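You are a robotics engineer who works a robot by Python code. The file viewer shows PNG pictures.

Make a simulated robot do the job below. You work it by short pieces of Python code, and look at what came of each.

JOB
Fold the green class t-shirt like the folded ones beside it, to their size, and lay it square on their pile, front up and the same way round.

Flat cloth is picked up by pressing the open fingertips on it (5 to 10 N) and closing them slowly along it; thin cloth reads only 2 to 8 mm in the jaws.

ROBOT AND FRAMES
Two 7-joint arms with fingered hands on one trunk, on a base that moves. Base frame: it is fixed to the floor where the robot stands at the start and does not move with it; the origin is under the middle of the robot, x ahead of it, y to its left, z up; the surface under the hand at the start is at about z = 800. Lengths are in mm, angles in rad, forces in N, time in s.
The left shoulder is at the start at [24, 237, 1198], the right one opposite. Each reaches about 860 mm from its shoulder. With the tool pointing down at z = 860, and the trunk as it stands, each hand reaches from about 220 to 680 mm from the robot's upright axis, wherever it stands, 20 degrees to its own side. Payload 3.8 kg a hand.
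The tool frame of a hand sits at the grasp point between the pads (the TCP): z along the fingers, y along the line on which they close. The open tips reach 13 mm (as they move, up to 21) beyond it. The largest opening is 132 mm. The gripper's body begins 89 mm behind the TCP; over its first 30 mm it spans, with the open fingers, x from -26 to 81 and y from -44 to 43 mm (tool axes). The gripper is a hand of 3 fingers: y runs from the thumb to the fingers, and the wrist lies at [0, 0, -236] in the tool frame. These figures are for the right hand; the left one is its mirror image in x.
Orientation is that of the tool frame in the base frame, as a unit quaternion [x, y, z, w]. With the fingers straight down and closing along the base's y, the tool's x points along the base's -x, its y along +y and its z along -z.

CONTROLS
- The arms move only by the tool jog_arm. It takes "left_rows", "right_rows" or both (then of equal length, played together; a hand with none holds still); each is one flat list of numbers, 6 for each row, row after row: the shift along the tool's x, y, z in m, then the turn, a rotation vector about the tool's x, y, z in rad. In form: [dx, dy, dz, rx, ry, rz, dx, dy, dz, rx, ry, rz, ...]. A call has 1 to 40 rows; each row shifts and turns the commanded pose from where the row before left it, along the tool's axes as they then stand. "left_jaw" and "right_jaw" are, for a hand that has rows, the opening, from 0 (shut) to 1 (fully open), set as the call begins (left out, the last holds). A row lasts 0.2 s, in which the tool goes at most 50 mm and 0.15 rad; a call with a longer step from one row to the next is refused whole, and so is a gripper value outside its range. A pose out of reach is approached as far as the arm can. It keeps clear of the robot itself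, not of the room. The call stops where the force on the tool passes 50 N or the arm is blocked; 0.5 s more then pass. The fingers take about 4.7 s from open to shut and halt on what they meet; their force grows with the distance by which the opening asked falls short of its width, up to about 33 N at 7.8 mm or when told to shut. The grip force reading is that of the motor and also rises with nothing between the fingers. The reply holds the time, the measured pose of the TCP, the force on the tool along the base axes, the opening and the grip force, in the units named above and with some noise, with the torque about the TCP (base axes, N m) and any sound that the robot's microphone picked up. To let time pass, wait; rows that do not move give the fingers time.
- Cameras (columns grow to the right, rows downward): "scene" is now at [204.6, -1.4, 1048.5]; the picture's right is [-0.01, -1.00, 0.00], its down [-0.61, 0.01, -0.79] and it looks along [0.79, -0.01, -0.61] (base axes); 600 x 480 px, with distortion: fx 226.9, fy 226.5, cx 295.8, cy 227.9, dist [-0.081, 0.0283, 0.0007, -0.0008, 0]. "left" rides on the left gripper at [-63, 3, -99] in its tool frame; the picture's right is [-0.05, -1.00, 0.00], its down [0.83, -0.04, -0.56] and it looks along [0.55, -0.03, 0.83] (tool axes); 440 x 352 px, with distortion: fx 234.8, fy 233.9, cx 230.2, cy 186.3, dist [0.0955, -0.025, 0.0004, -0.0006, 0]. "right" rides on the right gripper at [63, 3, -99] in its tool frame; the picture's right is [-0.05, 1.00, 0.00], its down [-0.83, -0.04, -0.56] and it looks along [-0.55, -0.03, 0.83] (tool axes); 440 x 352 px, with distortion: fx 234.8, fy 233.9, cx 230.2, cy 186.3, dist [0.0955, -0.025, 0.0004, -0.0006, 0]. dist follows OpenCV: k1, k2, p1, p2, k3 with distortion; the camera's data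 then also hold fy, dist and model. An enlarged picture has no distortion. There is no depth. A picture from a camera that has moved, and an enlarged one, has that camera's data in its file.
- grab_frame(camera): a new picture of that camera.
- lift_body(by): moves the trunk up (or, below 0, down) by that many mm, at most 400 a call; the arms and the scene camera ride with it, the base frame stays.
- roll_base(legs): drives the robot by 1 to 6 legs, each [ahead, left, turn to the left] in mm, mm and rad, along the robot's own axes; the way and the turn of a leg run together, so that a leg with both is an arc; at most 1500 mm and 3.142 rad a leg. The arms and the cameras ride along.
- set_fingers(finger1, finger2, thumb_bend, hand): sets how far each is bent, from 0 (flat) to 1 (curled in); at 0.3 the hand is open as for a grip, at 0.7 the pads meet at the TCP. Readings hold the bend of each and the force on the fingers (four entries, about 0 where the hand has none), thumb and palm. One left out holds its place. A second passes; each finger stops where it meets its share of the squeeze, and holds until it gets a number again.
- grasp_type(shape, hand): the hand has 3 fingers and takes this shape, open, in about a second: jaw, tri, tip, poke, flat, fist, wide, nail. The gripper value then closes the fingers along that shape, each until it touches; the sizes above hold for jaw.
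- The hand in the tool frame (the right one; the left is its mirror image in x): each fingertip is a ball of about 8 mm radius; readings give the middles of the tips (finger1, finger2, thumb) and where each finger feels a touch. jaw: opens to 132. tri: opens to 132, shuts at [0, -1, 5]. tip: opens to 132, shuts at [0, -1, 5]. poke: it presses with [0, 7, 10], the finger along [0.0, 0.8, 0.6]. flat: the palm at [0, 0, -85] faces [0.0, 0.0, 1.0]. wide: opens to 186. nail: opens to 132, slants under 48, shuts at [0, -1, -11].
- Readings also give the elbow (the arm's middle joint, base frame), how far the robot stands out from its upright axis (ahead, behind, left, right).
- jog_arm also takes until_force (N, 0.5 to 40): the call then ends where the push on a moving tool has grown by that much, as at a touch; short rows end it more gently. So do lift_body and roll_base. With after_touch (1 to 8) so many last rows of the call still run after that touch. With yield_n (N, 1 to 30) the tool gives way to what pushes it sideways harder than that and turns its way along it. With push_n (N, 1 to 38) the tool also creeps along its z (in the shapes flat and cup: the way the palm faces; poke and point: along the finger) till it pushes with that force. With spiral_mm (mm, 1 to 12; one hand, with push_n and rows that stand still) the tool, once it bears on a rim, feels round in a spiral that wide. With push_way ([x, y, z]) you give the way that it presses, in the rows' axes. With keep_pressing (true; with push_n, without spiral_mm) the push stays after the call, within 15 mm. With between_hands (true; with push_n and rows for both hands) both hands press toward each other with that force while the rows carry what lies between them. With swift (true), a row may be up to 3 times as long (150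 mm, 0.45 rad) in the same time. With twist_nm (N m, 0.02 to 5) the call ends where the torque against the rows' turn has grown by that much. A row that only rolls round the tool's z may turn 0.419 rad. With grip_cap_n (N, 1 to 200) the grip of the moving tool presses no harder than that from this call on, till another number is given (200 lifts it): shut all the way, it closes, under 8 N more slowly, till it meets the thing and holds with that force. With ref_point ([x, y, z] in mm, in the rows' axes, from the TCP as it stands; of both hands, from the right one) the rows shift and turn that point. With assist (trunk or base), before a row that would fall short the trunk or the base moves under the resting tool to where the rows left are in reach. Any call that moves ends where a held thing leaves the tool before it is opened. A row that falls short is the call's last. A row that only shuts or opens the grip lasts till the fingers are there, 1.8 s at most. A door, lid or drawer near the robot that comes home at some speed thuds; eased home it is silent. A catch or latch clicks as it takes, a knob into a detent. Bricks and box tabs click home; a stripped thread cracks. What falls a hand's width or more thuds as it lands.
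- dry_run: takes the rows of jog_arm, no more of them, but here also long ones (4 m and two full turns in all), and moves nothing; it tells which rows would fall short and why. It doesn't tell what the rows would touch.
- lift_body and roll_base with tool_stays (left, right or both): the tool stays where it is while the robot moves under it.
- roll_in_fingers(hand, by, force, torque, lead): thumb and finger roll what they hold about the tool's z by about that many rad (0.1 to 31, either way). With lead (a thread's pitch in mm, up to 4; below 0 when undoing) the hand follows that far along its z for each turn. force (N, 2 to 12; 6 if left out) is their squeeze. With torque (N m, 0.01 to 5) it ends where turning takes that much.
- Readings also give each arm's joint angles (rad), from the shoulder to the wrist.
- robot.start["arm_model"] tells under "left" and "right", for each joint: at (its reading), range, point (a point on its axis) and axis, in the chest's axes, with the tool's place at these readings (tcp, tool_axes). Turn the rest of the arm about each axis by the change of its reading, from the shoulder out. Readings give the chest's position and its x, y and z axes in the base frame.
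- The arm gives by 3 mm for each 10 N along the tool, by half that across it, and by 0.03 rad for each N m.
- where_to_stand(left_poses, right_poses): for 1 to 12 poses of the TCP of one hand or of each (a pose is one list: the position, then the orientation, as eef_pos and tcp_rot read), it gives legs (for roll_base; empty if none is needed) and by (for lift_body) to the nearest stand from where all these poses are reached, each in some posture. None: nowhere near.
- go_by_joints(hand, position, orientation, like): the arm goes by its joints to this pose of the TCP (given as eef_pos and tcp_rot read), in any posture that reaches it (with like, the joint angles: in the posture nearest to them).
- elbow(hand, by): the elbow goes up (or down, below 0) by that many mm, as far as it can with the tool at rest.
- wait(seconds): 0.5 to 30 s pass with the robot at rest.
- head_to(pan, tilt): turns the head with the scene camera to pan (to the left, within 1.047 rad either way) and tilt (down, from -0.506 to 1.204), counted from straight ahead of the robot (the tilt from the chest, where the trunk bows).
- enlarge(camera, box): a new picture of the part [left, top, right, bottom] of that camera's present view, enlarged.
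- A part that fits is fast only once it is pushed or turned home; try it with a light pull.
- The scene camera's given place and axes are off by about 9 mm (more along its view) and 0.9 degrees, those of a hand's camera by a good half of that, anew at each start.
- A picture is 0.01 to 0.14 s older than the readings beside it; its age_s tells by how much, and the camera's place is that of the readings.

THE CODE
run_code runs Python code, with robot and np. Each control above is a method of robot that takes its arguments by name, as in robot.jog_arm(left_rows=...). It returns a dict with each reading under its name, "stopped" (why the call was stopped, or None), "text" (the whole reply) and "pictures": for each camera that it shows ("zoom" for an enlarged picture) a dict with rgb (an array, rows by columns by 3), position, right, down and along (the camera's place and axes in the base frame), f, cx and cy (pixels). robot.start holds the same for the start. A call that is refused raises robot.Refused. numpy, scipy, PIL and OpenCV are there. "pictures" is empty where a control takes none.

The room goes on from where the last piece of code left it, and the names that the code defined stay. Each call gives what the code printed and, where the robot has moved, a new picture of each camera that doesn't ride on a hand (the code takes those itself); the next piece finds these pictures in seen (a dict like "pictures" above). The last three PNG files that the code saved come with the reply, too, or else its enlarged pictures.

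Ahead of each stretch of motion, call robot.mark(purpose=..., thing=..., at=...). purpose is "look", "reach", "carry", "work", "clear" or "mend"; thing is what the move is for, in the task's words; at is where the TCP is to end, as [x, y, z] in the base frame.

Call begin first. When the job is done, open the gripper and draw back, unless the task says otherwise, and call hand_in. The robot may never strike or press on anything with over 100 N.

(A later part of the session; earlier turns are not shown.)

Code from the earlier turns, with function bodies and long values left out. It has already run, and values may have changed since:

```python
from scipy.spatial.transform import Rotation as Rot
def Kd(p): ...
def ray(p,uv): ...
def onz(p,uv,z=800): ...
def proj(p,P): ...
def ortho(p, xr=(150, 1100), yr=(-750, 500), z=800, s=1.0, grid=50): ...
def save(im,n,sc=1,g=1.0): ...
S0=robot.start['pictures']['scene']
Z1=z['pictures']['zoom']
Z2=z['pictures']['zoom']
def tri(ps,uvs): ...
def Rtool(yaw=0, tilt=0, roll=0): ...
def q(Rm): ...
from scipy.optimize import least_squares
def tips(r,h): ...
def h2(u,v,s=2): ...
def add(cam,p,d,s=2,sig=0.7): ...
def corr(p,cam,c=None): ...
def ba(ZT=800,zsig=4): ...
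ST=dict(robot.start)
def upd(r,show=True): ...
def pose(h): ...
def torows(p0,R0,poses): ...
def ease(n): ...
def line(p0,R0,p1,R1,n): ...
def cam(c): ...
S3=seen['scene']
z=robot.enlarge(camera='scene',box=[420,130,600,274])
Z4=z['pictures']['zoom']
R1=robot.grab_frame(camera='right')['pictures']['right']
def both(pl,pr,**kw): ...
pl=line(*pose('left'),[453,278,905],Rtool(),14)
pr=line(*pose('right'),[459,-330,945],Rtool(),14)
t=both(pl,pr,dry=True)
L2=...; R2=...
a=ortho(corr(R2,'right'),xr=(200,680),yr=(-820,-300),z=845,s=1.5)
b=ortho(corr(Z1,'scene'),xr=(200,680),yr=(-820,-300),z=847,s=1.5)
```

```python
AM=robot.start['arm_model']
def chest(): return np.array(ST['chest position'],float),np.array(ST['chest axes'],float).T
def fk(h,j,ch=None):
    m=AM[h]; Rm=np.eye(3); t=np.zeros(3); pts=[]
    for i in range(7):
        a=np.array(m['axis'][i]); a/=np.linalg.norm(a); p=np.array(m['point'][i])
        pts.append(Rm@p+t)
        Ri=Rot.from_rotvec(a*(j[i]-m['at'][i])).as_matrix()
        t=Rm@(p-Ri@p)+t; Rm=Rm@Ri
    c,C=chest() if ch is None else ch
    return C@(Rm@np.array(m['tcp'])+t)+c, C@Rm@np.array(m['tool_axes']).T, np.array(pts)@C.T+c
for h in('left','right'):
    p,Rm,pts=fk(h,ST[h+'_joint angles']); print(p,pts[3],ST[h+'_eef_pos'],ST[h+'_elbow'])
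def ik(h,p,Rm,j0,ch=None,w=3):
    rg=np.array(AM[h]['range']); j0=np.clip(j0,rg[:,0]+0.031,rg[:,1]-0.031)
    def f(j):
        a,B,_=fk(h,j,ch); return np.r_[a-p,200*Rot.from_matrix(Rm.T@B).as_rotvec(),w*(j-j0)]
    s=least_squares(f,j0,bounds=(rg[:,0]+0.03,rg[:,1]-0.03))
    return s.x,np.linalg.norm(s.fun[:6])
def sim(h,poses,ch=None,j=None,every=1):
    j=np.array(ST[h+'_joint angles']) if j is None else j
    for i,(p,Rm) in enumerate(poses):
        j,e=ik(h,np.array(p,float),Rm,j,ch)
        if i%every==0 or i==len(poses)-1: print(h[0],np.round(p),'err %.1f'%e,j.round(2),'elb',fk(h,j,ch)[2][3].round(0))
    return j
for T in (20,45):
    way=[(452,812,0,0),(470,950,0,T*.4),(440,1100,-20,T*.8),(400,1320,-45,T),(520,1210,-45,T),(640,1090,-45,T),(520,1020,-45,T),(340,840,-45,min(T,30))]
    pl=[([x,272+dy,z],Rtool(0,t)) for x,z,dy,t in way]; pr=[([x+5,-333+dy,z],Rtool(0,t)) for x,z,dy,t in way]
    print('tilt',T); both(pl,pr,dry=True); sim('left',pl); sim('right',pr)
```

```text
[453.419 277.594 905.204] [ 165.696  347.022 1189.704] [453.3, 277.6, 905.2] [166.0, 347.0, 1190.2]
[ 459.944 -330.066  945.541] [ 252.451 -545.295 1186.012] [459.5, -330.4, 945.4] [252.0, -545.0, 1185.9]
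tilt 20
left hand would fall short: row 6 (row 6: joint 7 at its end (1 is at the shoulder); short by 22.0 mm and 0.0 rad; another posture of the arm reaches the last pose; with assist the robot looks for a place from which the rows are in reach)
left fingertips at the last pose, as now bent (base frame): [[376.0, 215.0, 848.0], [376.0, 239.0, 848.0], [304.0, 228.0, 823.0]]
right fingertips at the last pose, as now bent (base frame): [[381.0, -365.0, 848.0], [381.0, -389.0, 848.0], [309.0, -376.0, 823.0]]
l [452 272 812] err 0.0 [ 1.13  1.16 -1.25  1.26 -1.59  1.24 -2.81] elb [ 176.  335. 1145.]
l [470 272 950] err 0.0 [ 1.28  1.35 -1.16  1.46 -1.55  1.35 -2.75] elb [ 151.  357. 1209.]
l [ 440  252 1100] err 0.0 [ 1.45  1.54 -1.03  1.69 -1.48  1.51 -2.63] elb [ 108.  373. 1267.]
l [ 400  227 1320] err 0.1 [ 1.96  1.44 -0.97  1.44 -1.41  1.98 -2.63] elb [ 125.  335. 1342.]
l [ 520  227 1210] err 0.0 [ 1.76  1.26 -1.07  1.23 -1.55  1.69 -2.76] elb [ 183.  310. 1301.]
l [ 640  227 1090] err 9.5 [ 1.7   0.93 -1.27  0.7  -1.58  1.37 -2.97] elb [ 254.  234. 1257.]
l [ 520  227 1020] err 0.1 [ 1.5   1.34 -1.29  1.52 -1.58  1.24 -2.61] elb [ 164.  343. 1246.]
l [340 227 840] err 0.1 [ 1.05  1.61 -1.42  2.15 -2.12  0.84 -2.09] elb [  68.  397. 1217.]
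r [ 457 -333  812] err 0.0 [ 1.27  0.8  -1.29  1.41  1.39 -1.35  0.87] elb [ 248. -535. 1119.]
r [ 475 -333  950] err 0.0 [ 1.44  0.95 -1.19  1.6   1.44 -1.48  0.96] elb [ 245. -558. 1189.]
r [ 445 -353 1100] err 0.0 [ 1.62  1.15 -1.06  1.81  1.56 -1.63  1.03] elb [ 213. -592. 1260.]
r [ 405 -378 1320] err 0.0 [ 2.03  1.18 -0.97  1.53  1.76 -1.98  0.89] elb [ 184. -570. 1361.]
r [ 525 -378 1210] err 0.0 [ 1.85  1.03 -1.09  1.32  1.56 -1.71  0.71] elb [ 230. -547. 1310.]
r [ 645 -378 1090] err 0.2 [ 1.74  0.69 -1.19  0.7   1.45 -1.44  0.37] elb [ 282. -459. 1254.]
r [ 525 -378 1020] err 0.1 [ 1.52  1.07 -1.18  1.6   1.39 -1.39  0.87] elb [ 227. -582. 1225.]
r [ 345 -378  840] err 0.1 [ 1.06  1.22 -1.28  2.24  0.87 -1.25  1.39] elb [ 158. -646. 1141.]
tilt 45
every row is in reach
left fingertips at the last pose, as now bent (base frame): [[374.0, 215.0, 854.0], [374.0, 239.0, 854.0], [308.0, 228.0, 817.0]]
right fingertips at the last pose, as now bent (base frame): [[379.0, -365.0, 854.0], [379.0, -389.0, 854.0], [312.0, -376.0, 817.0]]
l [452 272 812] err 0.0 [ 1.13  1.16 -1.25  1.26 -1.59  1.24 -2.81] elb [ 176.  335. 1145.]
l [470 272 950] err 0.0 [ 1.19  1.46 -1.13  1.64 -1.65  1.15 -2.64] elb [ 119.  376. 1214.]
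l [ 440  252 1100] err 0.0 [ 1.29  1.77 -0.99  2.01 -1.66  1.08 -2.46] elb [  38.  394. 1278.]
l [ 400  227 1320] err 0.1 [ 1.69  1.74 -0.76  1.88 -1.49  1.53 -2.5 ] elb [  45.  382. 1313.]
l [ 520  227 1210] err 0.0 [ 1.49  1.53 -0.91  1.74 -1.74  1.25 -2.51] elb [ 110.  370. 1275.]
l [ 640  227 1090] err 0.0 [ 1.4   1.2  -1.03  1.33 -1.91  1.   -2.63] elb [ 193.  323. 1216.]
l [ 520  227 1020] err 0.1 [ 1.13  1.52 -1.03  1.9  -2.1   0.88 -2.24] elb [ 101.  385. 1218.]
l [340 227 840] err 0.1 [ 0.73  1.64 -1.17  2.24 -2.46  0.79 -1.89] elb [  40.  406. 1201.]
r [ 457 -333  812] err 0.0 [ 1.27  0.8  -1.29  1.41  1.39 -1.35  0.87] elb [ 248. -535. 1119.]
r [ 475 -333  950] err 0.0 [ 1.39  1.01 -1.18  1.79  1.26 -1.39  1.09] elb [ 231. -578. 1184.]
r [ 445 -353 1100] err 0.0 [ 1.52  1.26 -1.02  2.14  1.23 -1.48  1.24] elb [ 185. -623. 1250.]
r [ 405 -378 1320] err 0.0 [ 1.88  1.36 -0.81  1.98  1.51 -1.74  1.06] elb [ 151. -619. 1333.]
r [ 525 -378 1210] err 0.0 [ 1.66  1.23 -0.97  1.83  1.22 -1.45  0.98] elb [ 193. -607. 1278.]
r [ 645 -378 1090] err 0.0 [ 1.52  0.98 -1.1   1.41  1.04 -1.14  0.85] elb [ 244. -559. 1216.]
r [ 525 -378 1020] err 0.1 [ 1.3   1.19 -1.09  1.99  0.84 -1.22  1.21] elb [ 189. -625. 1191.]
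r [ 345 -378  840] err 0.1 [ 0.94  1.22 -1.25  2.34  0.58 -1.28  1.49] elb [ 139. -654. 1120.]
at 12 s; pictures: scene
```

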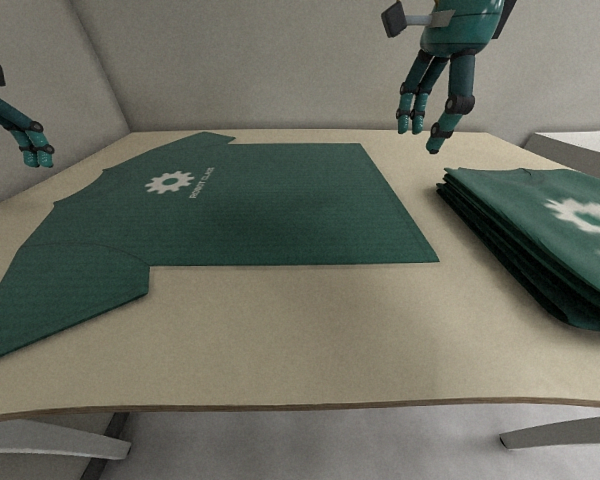

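```python
robot.mark(purpose='reach',thing='green class t-shirt',at=[450,272,816])
both(line(*pose('left'),[450,272,824],Rtool(),6),line(*pose('right'),[456,-333,824],Rtool(),6))
Z6=[0.]*6
upd(robot.jog_arm(left_rows=Z6*6,right_rows=Z6*6,push_n=7))
def look(tag='',g=0.8):
    global Lc,Rc
    Lc=cam('left'); Rc=cam('right')
    save(np.hstack([Lc['rgb'],Rc['rgb']]),'h%s.png'%tag,1.8,g)
look()
```

```text
t 14.1 stopped None base [-55.0, -146.2, -0.006] out [580.0, 280.0, 550.0, 460.0]
  left [450.0, 272.2, 824.2] y [ 1. -0.  0.] z [ 0. -0. -1.] F [-0.1, 0.0, 0.1] w 59.1 g 0.0 elb [172.1, 337.9, 1151.0]
     j [1.138, 1.187, -1.243, 1.288, -1.58, 1.262, -2.808] tips [[-12.1, 36.7, 4.8], [12.6, 36.6, 3.8], [0.1, -38.6, 4.5]] ff [0.0, 0.2, 0.0, 0.1, 0.0, 0.0]
  right [455.5, -331.3, 824.1] y [ 1. -0. -0.] z [ 0.    0.01 -1.  ] F [0.0, 0.0, 0.1] w 59.1 g 0.0 elb [248.0, -537.9, 1126.0]
     j [1.283, 0.817, -1.281, 1.431, 1.407, -1.363, 0.881] tips [[12.0, 36.6, 5.4], [-11.6, 36.5, 5.3], [-0.2, -39.7, 4.2]] ff [0.0, 0.0, 0.0, 0.0, 0.0, 0.0]
  >> ["left joints allow a turn about the tool's z of: [0.175, -5.76]", "right joints allow a turn about the tool's z of: [2.094, -3.84]"]
t 15.8 stopped None base [-55.1, -146.2, -0.006] out [580.0, 280.0, 550.0, 460.0]
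  left [450.0, 272.0, 818.3] y [ 1.   -0.    0.01] z [ 0.01 -0.   -1.  ] F [-0.5, 0.5, 9.0] w 58.8 g 0.0 elb [172.2, 338.2, 1148.0]
     j [1.124, 1.182, -1.243, 1.285, -1.588, 1.239, -2.806] tips [[-12.1, 36.7, 4.8], [12.6, 36.6, 3.8], [0.1, -38.6, 4.5]] ff [0.0, 0.0, 0.0, 0.1, 0.0, 0.1]
  right [455.4, -331.4, 809.6] y [ 1. -0.  0.] z [ 0.    0.01 -1.  ] F [-0.4, -0.8, 7.6] w 59.4 g 0.0 elb [247.0, -534.9, 1116.9]
     j [1.26, 0.799, -1.288, 1.408, 1.388, -1.339, 0.874] tips [[12.0, 36.6, 5.4], [-11.6, 36.5, 5.3], [-0.2, -39.7, 4.2]] ff [0.0, 0.0, 0.0, 0.0, 0.0, 0.0]
  >> ["left joints allow a turn about the tool's z of: [0.175, -5.76]", "right joints allow a turn about the tool's z of: [2.094, -3.84]"]
at 16 s; pictures: scene, h.png
```

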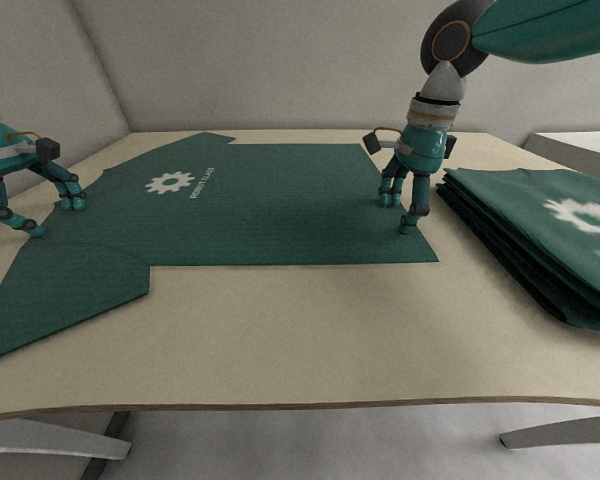

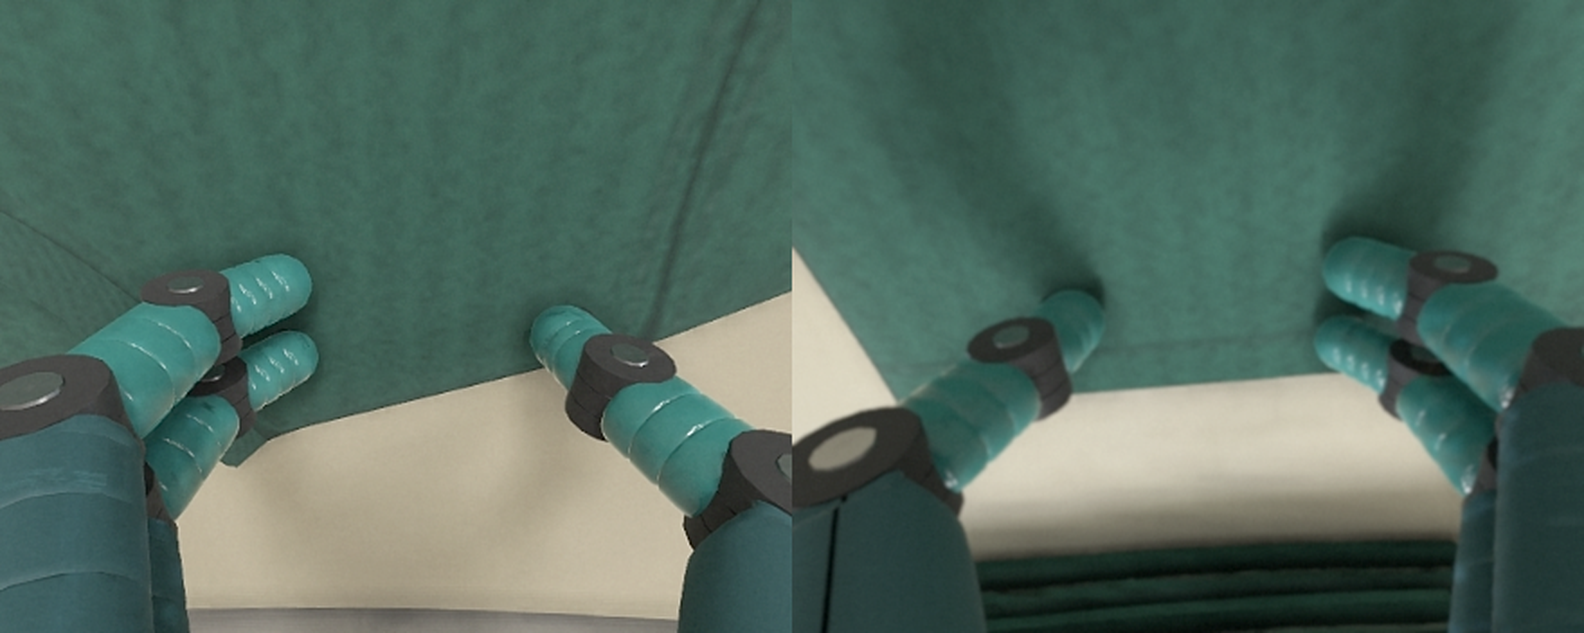

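```python
robot.mark(purpose='work',thing='green class t-shirt',at=[450,272,818])
upd(robot.jog_arm(left_rows=Z6*13,right_rows=Z6*13,push_n=7,left_jaw=0,right_jaw=0))
look()
```

```text
t 22.1 stopped None base [-55.0, -146.2, -0.006] out [560.0, 280.0, 550.0, 460.0]
  left [450.3, 271.5, 818.5] y [ 1.   -0.    0.01] z [ 0.01 -0.   -1.  ] F [0.8, -1.1, 6.8] w 2.0 g 33.4 elb [173.1, 337.0, 1147.0]
     j [1.127, 1.178, -1.243, 1.281, -1.585, 1.246, -2.81] tips [[-12.1, 10.6, 4.7], [11.9, 10.8, 4.9], [-0.2, -8.8, 3.8]] ff [0.1, 0.0, 0.0, 0.0, 0.0, 0.0]
  right [456.0, -331.2, 810.1] y [ 1. -0.  0.] z [ 0.    0.01 -1.  ] F [-1.0, 0.7, 7.4] w 0.0 g 32.9 elb [248.1, -534.9, 1117.0]
     j [1.262, 0.799, -1.285, 1.407, 1.388, -1.34, 0.871] tips [[12.9, 8.9, 5.4], [-12.2, 8.0, 5.0], [0.0, -6.7, 3.6]] ff [0.1, 0.1, 0.0, 0.0, 0.0, 0.1]
  >> ["left joints allow a turn about the tool's z of: [0.175, -5.76]", "right joints allow a turn about the tool's z of: [2.094, -3.84]"]
at 22 s; pictures: scene, h.png
```

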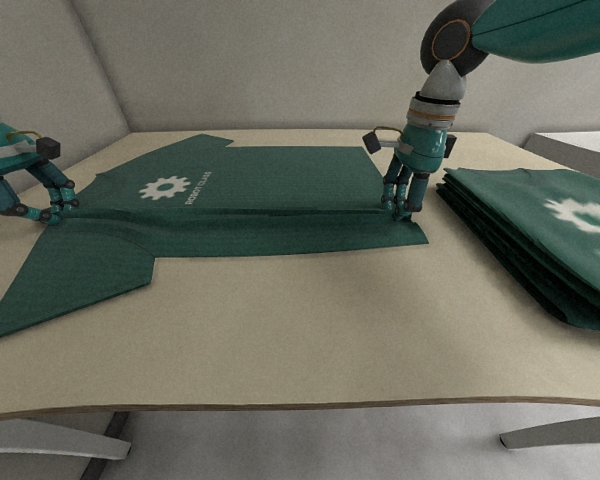

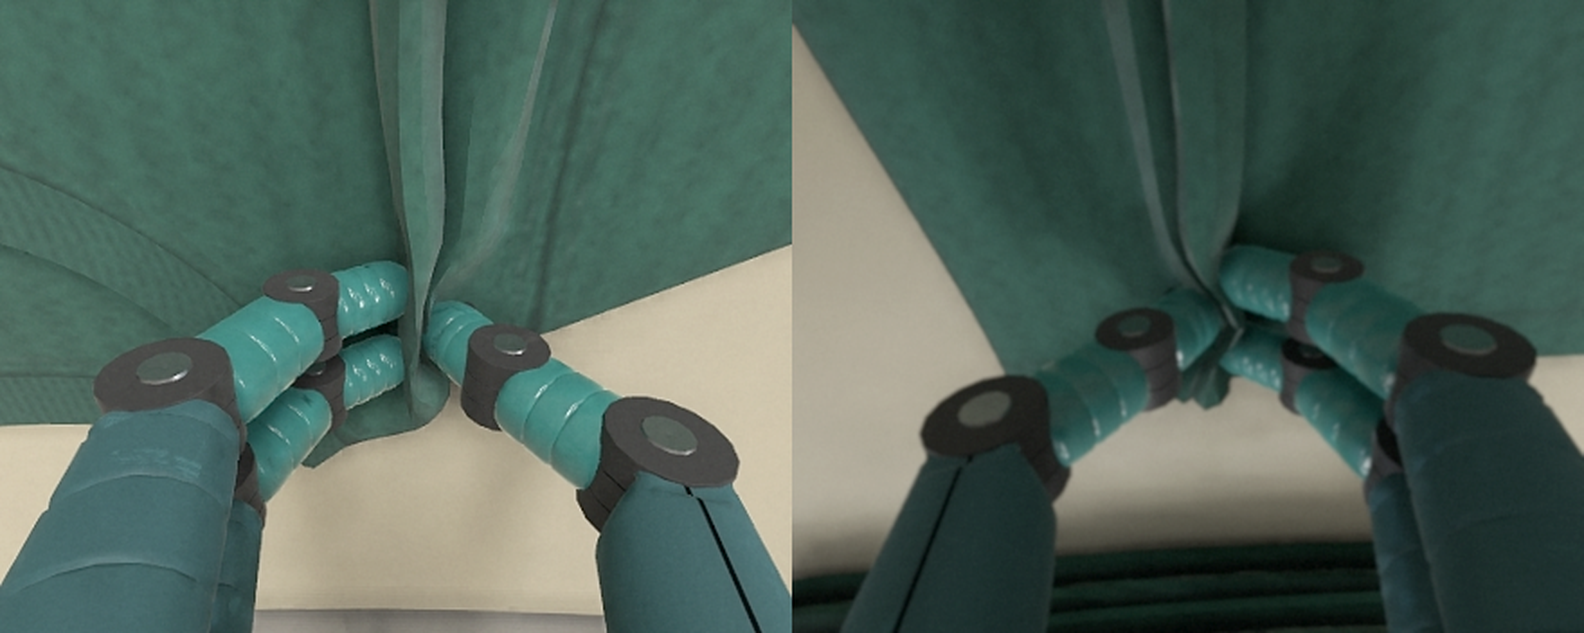

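```python
DZ={'left':4.0,'right':-4.5}
def pair(x,z,yl,yr,t,dx=6):
    return (np.array([x,yl,z+DZ['left']]),Rtool(0,t)),(np.array([x+dx,yr,z+DZ['right']]),Rtool(0,t))
robot.mark(purpose='work',thing='green class t-shirt',at=[475,274,964])
a,b=pair(475,960,274,-335,6)
both(line(*pose('left'),*a,9),line(*pose('right'),*b,9))
look()
```

```text
t 24.5 stopped None base [-55.0, -146.2, -0.006] out [580.0, 280.0, 560.0, 470.0]
  left [475.6, 274.0, 960.2] y [ 1.  -0.   0.1] z [ 0.1  0.  -1. ] F [0.3, -1.1, -0.7] w 2.0 g 33.0 elb [163.1, 348.0, 1209.2]
     j [1.309, 1.307, -1.152, 1.372, -1.539, 1.429, -2.789] tips [[-12.1, 10.6, 4.7], [11.9, 10.8, 4.9], [-0.2, -8.8, 3.8]] ff [0.0, 0.0, 0.0, 0.1, 0.0, 0.1]
  right [481.2, -334.3, 952.7] y [ 0.99 -0.    0.1 ] z [ 0.1  -0.   -0.99] F [0.2, 1.2, -0.5] w 0.0 g 33.3 elb [250.0, -549.1, 1188.9]
     j [1.45, 0.916, -1.187, 1.527, 1.466, -1.51, 0.911] tips [[12.9, 8.9, 5.4], [-12.2, 8.0, 5.0], [0.5, -5.6, 3.1]] ff [0.0, 0.0, 0.0, 0.1, 0.0, 0.0]
  >> ["left joints allow a turn about the tool's z of: [0.175, -5.76]", "right joints allow a turn about the tool's z of: [2.094, -3.84]"]
at 25 s; pictures: scene, h.png
```

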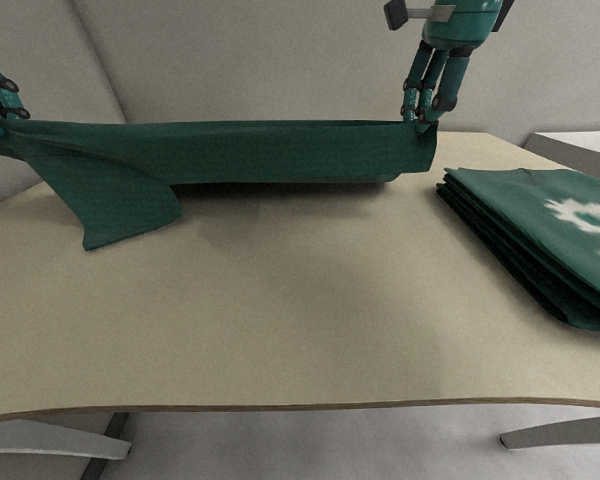

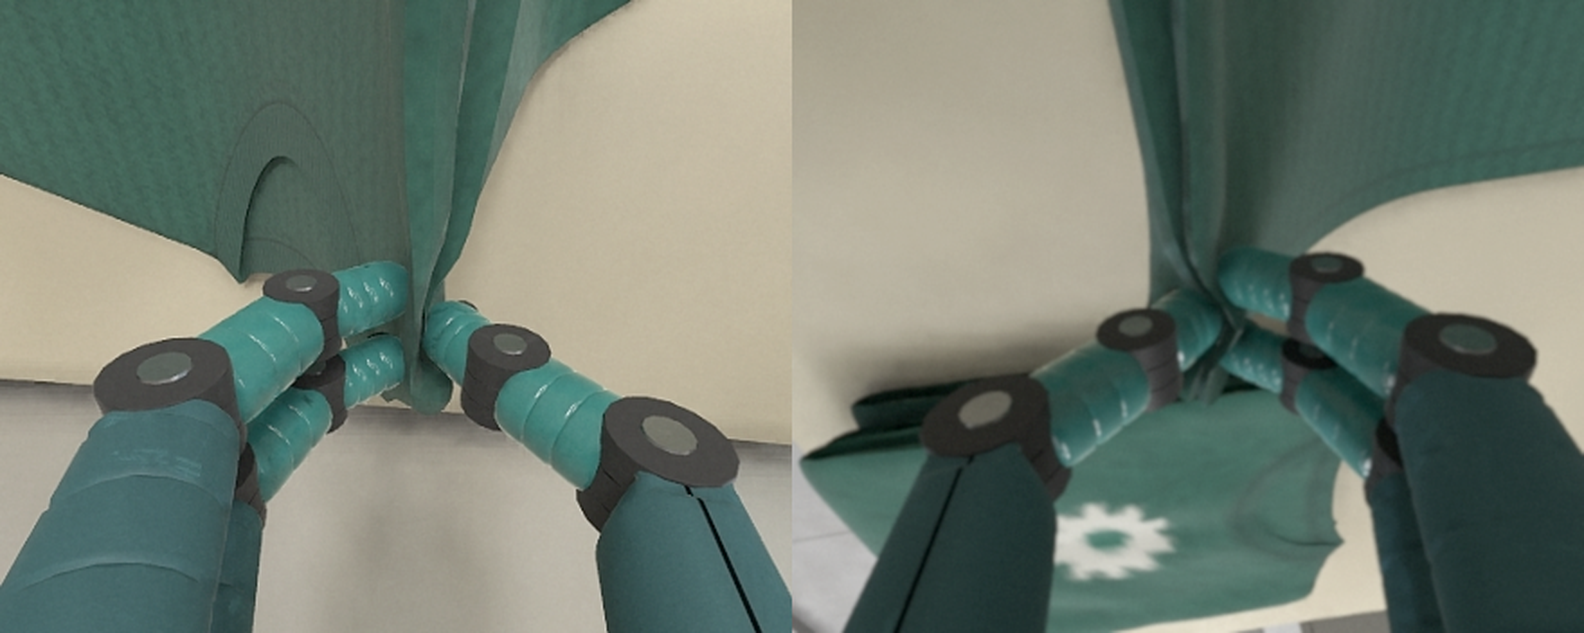

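```python
from scipy.interpolate import CubicSpline, PchipInterpolator
def curve(h,way,n):
    # way: list of (p,R) after the present pose; smooth path through them
    p0,R0=pose(h); Ps=np.array([p0]+[w[0] for w in way]); rv=np.array([np.zeros(3)]+[Rot.from_matrix(R0.T@w[1]).as_rotvec() for w in way])
    d=np.r_[0,np.cumsum(np.linalg.norm(np.diff(Ps,axis=0),axis=1)+1e-3)]; d/=d[-1]
    f=CubicSpline(d,np.c_[Ps,rv],bc_type='natural')
    return [(f(s)[:3],R0@Rot.from_rotvec(f(s)[3:]).as_matrix()) for s in ease(n)]
def pairpath(way,n):
    w=[pair(*a) for a in way]
    return curve('left',[a for a,b in w],n),curve('right',[b for a,b in w],n)
pl,pr=pairpath([(465,1140,275,-336,16),(405,1320,275,-336,30)],20)
j=sim('left',pl,every=4); 
c,C=chest(); ch=(c+np.array([-50,-50,0]),C)
sim('left',[pair(x,z,225,-386,t)[0] for x,z,t in[(355,1320,30),(500,1200,38),(640,1080,48),(500,1000,42),(350,830,30)]],ch=ch,j=j)
t=both(pl,pr,dry=True)
if t.startswith('every row'):
    robot.mark(purpose='work',thing='green class t-shirt',at=[405,275,1324])
    both(pl,pr)
    robot.mark(purpose='work',thing='green class t-shirt',at=[355,225,1324])
    upd(robot.roll_base(legs=[[-50,-50,0.006]]))
    look()
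```

```text
l [476. 274. 971.] err 0.0 [ 1.32  1.32 -1.15  1.38 -1.54  1.44 -2.78] elb [ 161.  349. 1213.]
l [ 475.  274. 1035.] err 0.0 [ 1.4   1.38 -1.1   1.43 -1.51  1.51 -2.77] elb [ 150.  355. 1238.]
l [ 468.  275. 1123.] err 0.0 [ 1.52  1.45 -1.04  1.46 -1.49  1.6  -2.76] elb [ 134.  358. 1269.]
l [ 447.  275. 1214.] err 0.0 [ 1.65  1.53 -0.97  1.5  -1.47  1.69 -2.74] elb [ 111.  363. 1296.]
l [ 419.  275. 1288.] err 0.0 [ 1.77  1.58 -0.9   1.52 -1.46  1.78 -2.73] elb [  93.  364. 1315.]
l [ 405.  275. 1324.] err 0.0 [ 1.83  1.59 -0.87  1.51 -1.46  1.82 -2.73] elb [  87.  363. 1324.]
l [ 355.  225. 1324.] err 0.0 [ 1.83  1.59 -0.87  1.51 -1.46  1.82 -2.73] elb [  37.  313. 1324.]
l [ 500.  225. 1204.] err 0.0 [ 1.56  1.43 -0.96  1.41 -1.65  1.33 -2.77] elb [  90.  303. 1275.]
l [ 640.  225. 1084.] err 0.1 [ 1.42  1.08 -1.02  0.96 -1.8   0.88 -2.92] elb [ 168.  246. 1206.]
l [ 500.  225. 1004.] err 0.1 [ 1.14  1.47 -1.06  1.66 -1.92  0.83 -2.5 ] elb [  63.  329. 1210.]
l [350. 225. 834.] err 0.1 [ 0.79  1.57 -1.16  1.96 -2.21  0.68 -2.19] elb [   7.  352. 1189.]
every row is in reach
left fingertips at the last pose, as now bent (base frame): [[417.0, 264.0, 1325.0], [417.0, 288.0, 1325.0], [400.0, 276.0, 1316.0]]
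right fingertips at the last pose, as now bent (base frame): [[422.0, -324.0, 1315.0], [421.0, -348.0, 1314.0], [408.0, -336.0, 1309.0]]
t 29.4 stopped None base [-55.0, -146.2, -0.006] out [490.0, 280.0, 570.0, 490.0]
  left [403.9, 275.7, 1324.8] y [0.87 0.   0.5 ] z [ 0.5  -0.   -0.87] F [-0.7, -1.6, -0.9] w 2.0 g 32.5 elb [86.0, 363.0, 1326.1]
     j [1.827, 1.59, -0.876, 1.506, -1.456, 1.822, -2.731] tips [[-12.7, 12.1, 6.7], [11.7, 10.9, 6.4], [-0.4, -6.4, 3.0]] ff [0.1, 0.0, 0.0, 0.0, 0.0, 0.1]
  right [410.7, -336.4, 1316.3] y [0.87 0.   0.5 ] z [ 0.5   0.   -0.87] F [0.2, 2.2, -0.2] w 0.3 g 32.8 elb [177.2, -568.8, 1372.0]
     j [2.082, 1.185, -1.059, 1.705, 1.7, -1.799, 1.023] tips [[12.9, 8.9, 5.4], [-12.2, 8.0, 5.0], [0.5, -5.6, 3.1]] ff [0.0, 0.1, 0.1, 0.1, 0.0, 0.0]
  >> ["left joints allow a turn about the tool's z of: [0.175, -5.76]", "right joints allow a turn about the tool's z of: [1.92, -4.014]"]
t 31.2 stopped None base [-101.7, -199.5, 0.009] out [490.0, 280.0, 580.0, 490.0]
  left [352.8, 229.2, 1322.7] y [0.87 0.01 0.5 ] z [ 0.5   0.   -0.87] F [-0.1, -1.3, -0.8] w 2.0 g 33.4 elb [32.0, 313.8, 1324.8]
     j [1.824, 1.592, -0.876, 1.51, -1.457, 1.817, -2.731] tips [[-12.7, 12.1, 6.7], [11.7, 10.9, 6.4], [-0.4, -6.4, 3.0]] ff [0.0, 0.0, 0.1, 0.0, 0.0, 0.1]
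  right [363.4, -383.1, 1314.4] y [0.87 0.01 0.5 ] z [ 0.5   0.01 -0.87] F [0.1, 2.3, -0.8] w 0.3 g 32.9 elb [131.0, -617.9, 1370.9]
     j [2.08, 1.185, -1.059, 1.707, 1.7, -1.798, 1.023] tips [[12.9, 8.9, 5.4], [-12.2, 8.0, 5.0], [0.5, -5.6, 3.1]] ff [0.0, 0.0, 0.1, 0.0, 0.1, 0.0]
at 31 s; pictures: scene, h.png
```

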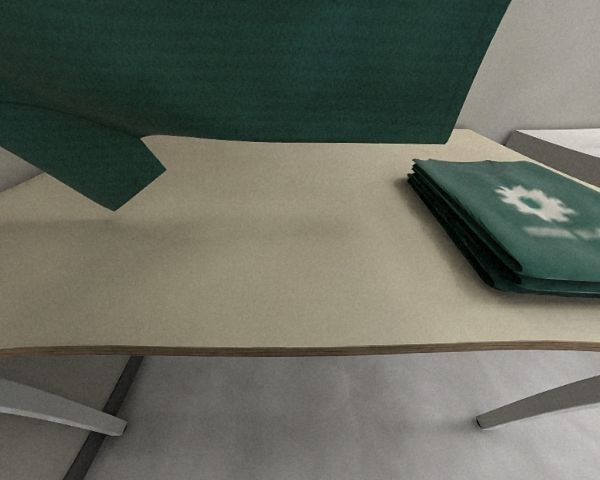

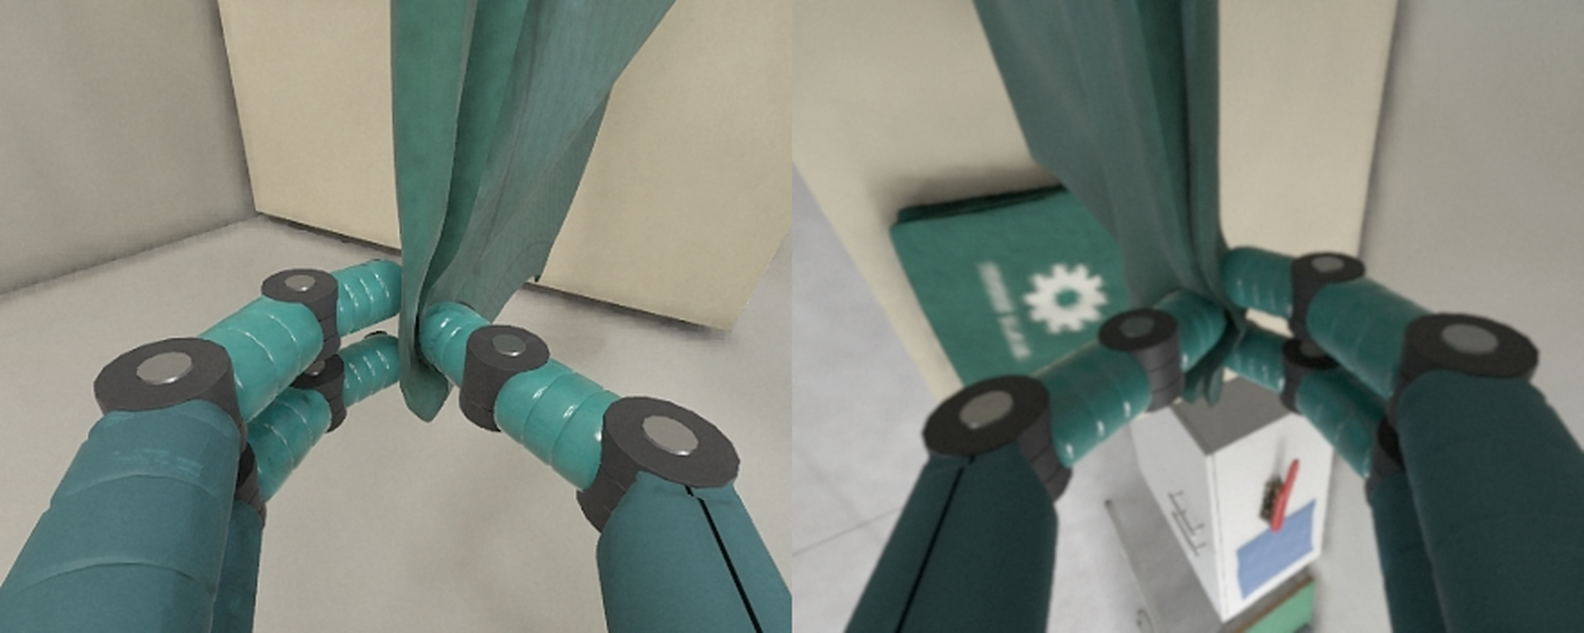

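```python
def onx(p,uv,x):
    r=ray(p,uv); t=(x-p['position'][0])/r[:,0]
    return p['position']+r*t[:,None]
S=cam('scene'); print(S['position'])
for x in (345,358,370): print(onx(S,[(115,210),(167,170),(143,138),(300,142),(447,143),(511,0)],x).round(0))
z=robot.enlarge(camera='left',box=[170,100,330,260]); save(z['pictures']['zoom']['rgb'],'z1.png',2,0.7)
z=robot.enlarge(camera='right',box=[150,100,310,260]); save(z['pictures']['zoom']['rgb'],'z2.png',2,0.7)
```

```text
[  89.911 -203.006 1044.659]
[[ 345.   56.  866.]
 [ 345.  -43.  926.]
 [ 345.  -29.  966.]
 [ 345. -207.  959.]
 [ 345. -376.  961.]
 [ 345. -378. 1076.]]
[[ 358.   69.  857.]
 [ 358.  -35.  920.]
 [ 358.  -20.  962.]
 [ 358. -207.  955.]
 [ 358. -385.  957.]
 [ 358. -387. 1078.]]
[[ 370.   81.  849.]
 [ 370.  -28.  914.]
 [ 370.  -12.  958.]
 [ 370. -207.  951.]
 [ 370. -393.  953.]
 [ 370. -395. 1080.]]
at 34 s; pictures: z1.png, z2.png
```

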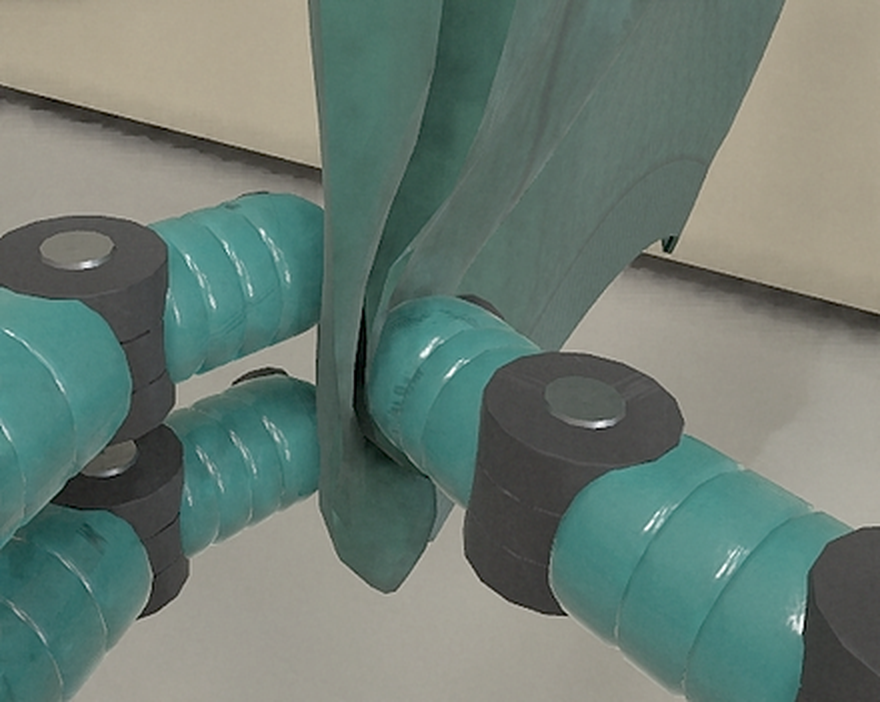

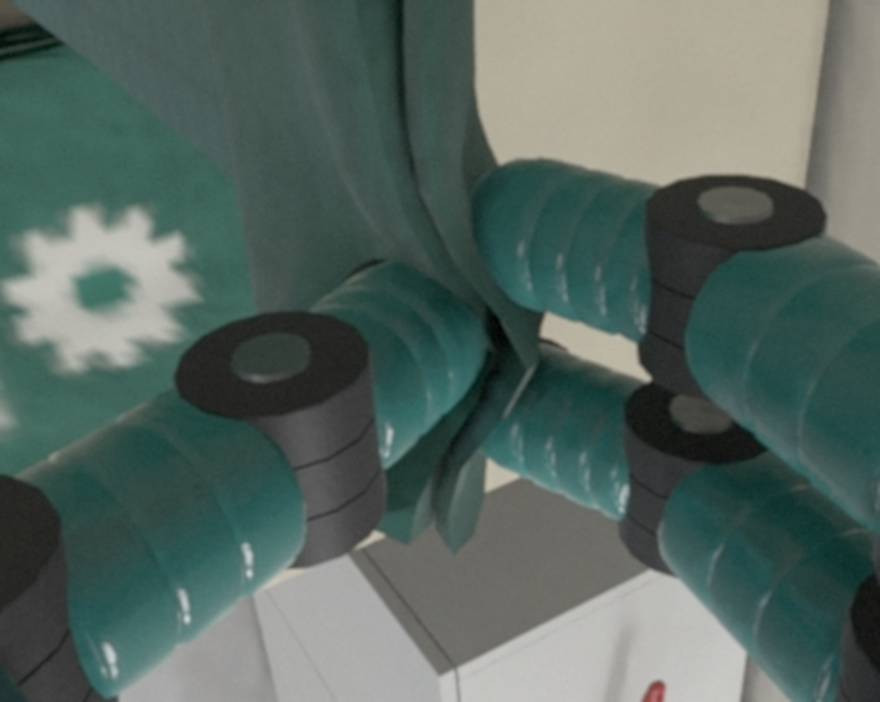

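```python
S=cam('scene'); save(S['rgb'],'s.png',2,0.7)
look()
```

```text
at 34 s; pictures: s.png, h.png
```

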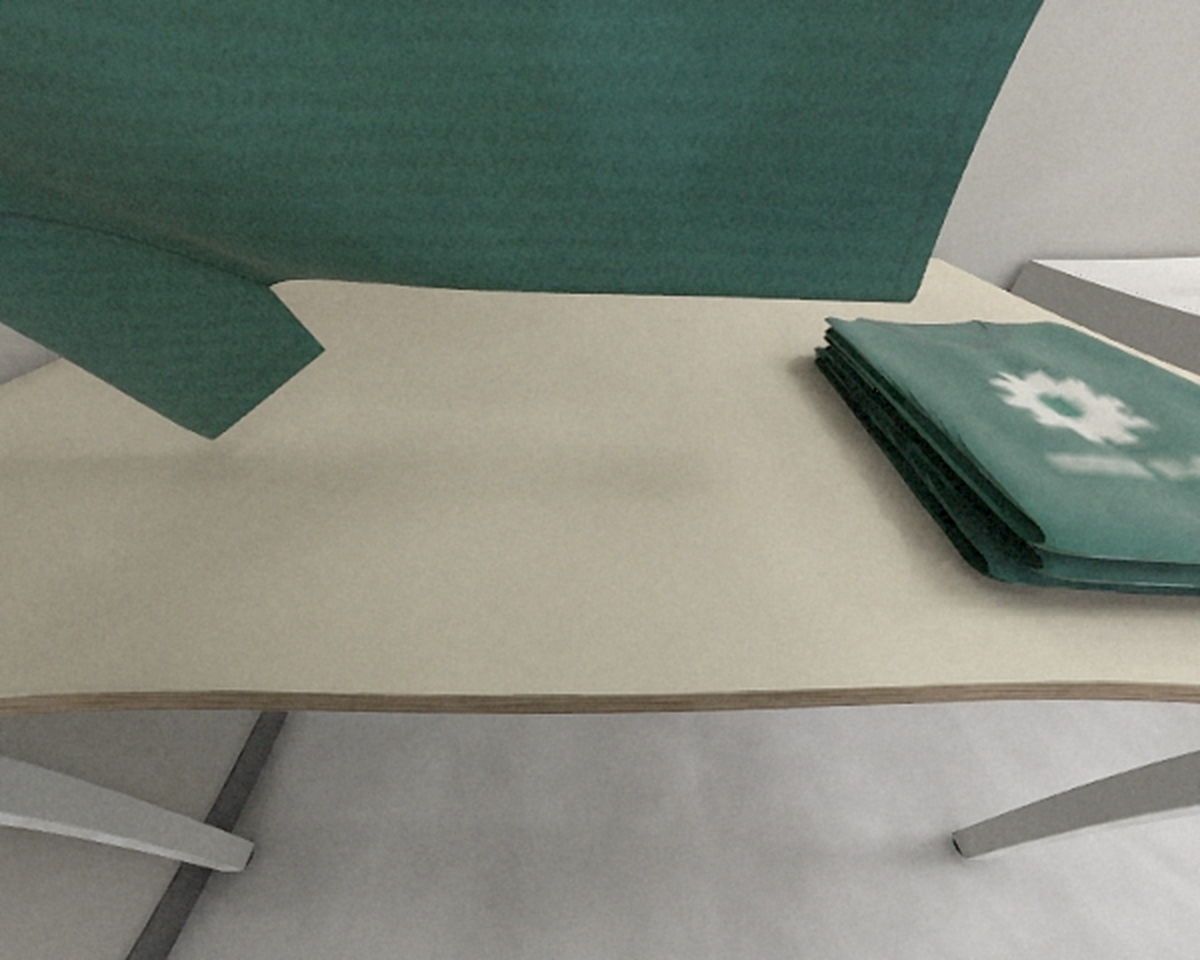

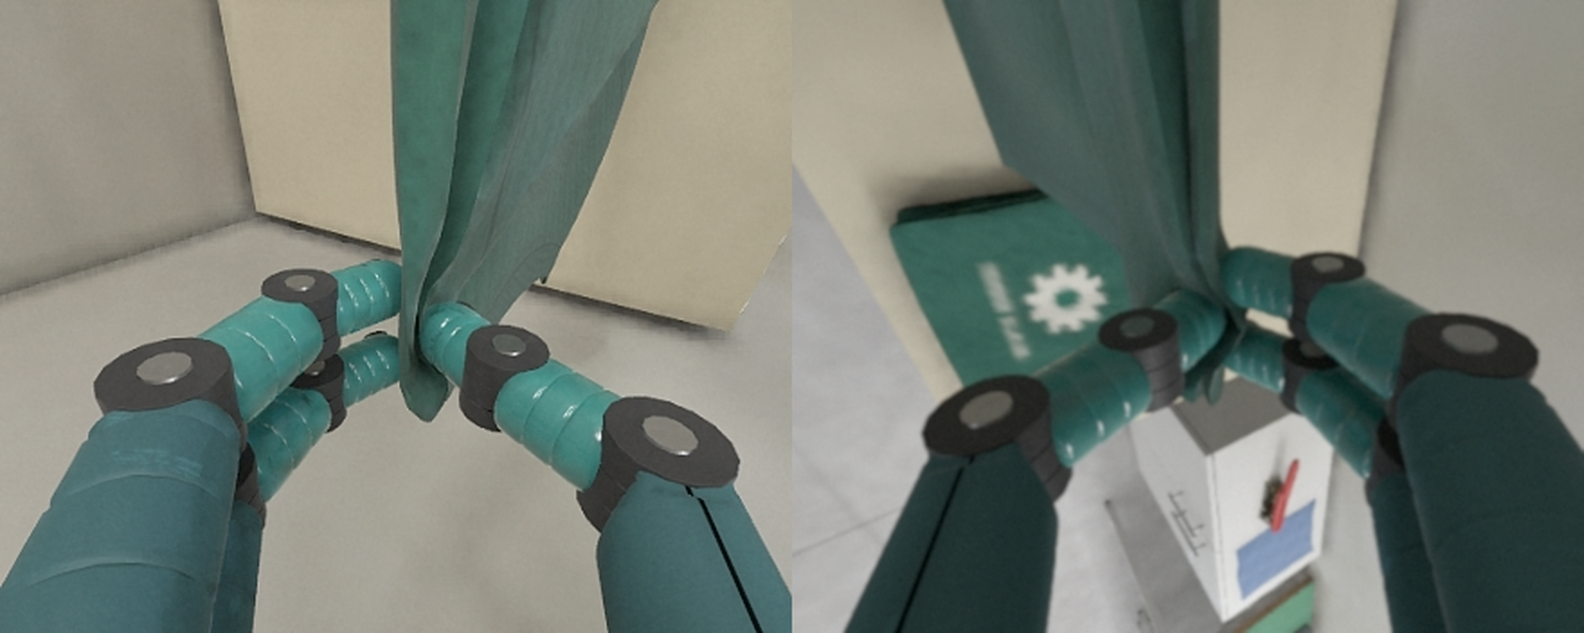

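```python
YL,YR=228,-384
robot.mark(purpose='work',thing='green class t-shirt',at=[505,YL,1189])
pl,pr=pairpath([(420,1268,YL,YR,34,9),(505,1185,YL,YR,39,9)],14)
both(pl,pr)
S=cam('scene'); save(S['rgb'],'s.png',2,0.7)
```

```text
t 37.3 stopped None base [-101.8, -199.6, 0.009] out [640.0, 280.0, 570.0, 480.0]
  left [503.1, 227.1, 1192.8] y [0.77 0.   0.63] z [ 0.63 -0.   -0.77] F [-0.3, -1.3, -0.7] w 2.2 g 33.3 elb [86.0, 305.1, 1269.0]
     j [1.517, 1.426, -0.953, 1.426, -1.665, 1.285, -2.763] tips [[-12.7, 12.1, 6.7], [12.2, 12.2, 6.0], [-0.4, -6.4, 3.0]] ff [0.0, 0.0, 0.1, 0.0, 0.0, 0.0]
  right [512.6, -384.6, 1184.5] y [0.78 0.   0.63] z [ 0.63  0.   -0.78] F [0.1, 2.0, -0.5] w 0.3 g 32.8 elb [178.2, -608.1, 1298.9]
     j [1.798, 1.07, -1.197, 1.602, 1.304, -1.384, 0.97] tips [[12.9, 8.9, 5.4], [-12.2, 8.0, 5.0], [0.5, -5.6, 3.1]] ff [0.0, 0.0, 0.0, 0.1, 0.0, 0.1]
  >> ["left joints allow a turn about the tool's z of: [0.175, -5.76]", "right joints allow a turn about the tool's z of: [2.094, -4.014]"]
at 37 s; pictures: scene, s.png
```

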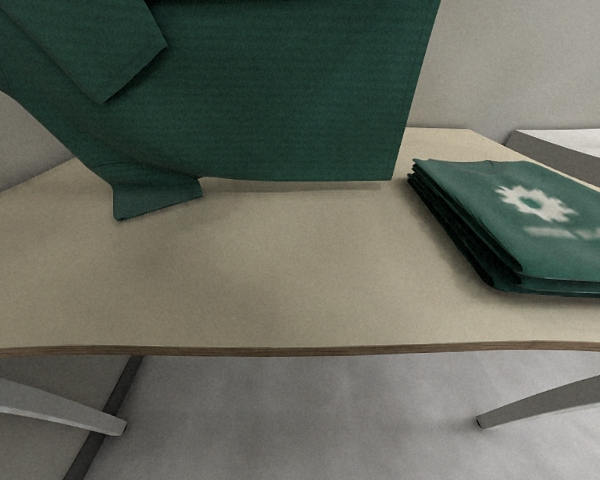

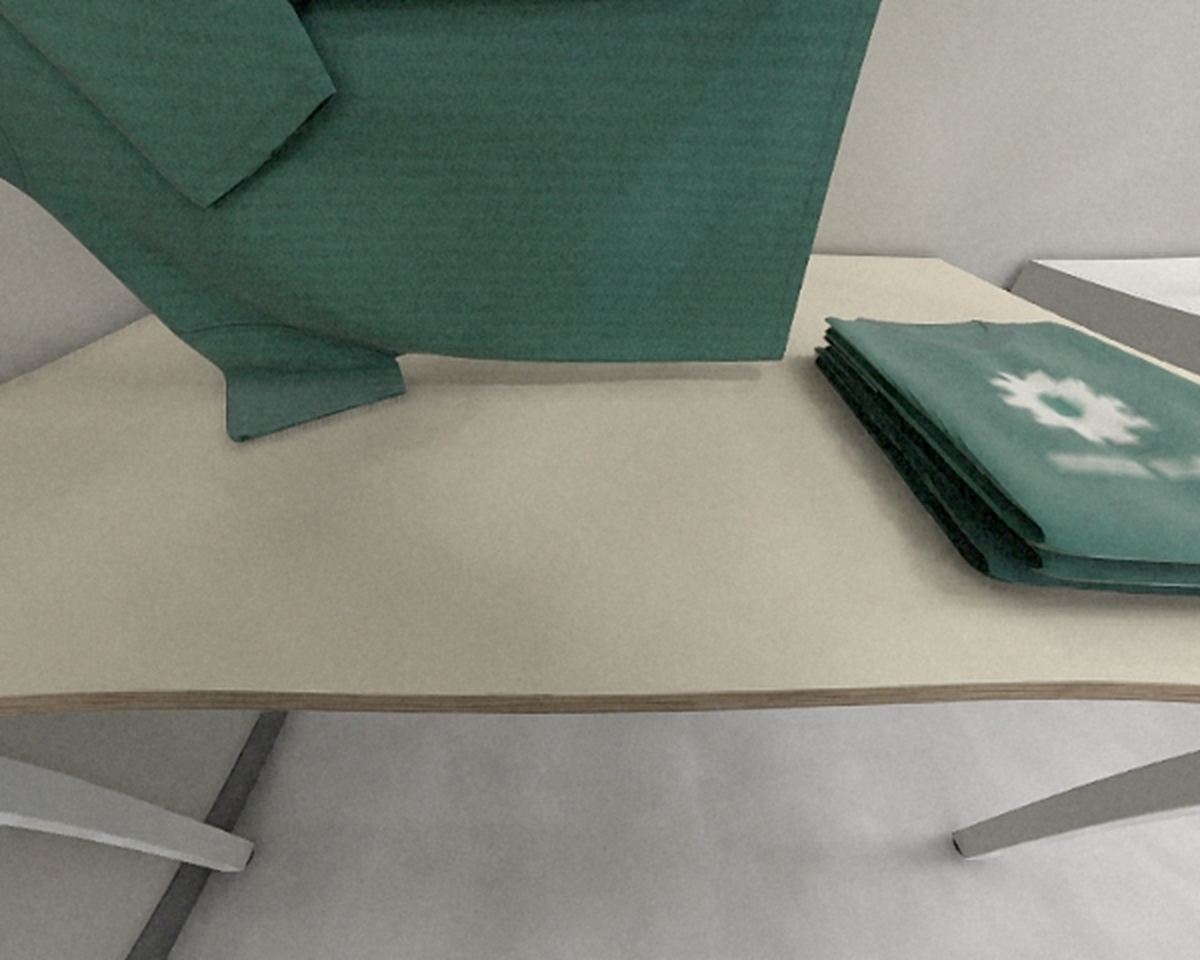

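```python
print(onz(S,[h2(235,441),h2(405,393),h2(398,355)],803).round(0), onx(S,[h2(783,359),h2(600,361)],520).round(0))
robot.mark(purpose='work',thing='green class t-shirt',at=[625,YL,1084])
pl,pr=pairpath([(567,1138,YL,YR,44,9),(622,1080,YL,YR,49,9)],12)
t=both(pl,pr,dry=True)
if t.startswith('every row'):
    both(pl,pr)
    S=cam('scene'); save(S['rgb'],'s.png',2,0.7)
    save(ortho(S,xr=(250,800),yr=(-550,350),z=803,s=1.3),'o.png',1,0.7)
```

```text
[[402. 121. 803.]
 [483. -11. 803.]
 [568.  25. 803.]] [[ 520. -404.  824.]
 [ 520. -210.  819.]]
every row is in reach
left fingertips at the last pose, as now bent (base frame): [[635.0, 216.0, 1085.0], [635.0, 240.0, 1085.0], [620.0, 228.0, 1072.0]]
right fingertips at the last pose, as now bent (base frame): [[641.0, -372.0, 1075.0], [641.0, -396.0, 1074.0], [630.0, -384.0, 1065.0]]
t 40.4 stopped None base [-101.8, -199.6, 0.009] out [760.0, 280.0, 530.0, 440.0]
  left [622.1, 228.2, 1084.6] y [0.66 0.   0.75] z [ 0.75  0.   -0.66] F [-0.3, -1.1, -0.3] w 2.2 g 33.2 elb [149.1, 264.0, 1204.9]
     j [1.368, 1.141, -1.005, 1.084, -1.838, 0.862, -2.85] tips [[-12.7, 12.1, 6.7], [12.2, 12.2, 6.0], [0.0, -6.3, 2.8]] ff [0.0, 0.0, 0.1, 0.1, 0.0, 0.0]
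  right [630.8, -382.7, 1075.8] y [0.66 0.   0.75] z [ 0.75  0.   -0.66] F [0.0, 2.0, -0.4] w 0.3 g 33.1 elb [216.0, -567.0, 1225.9]
     j [1.602, 0.853, -1.288, 1.267, 0.997, -0.995, 0.953] tips [[12.9, 8.9, 5.4], [-12.2, 8.0, 5.0], [0.2, -5.3, 2.5]] ff [0.1, 0.0, 0.1, 0.1, 0.1, 0.1]
  >> ["left joints allow a turn about the tool's z of: [0.175, -6.283]", "right joints allow a turn about the tool's z of: [3.491, -4.189]"]
at 41 s; pictures: scene, s.png, o.png
```

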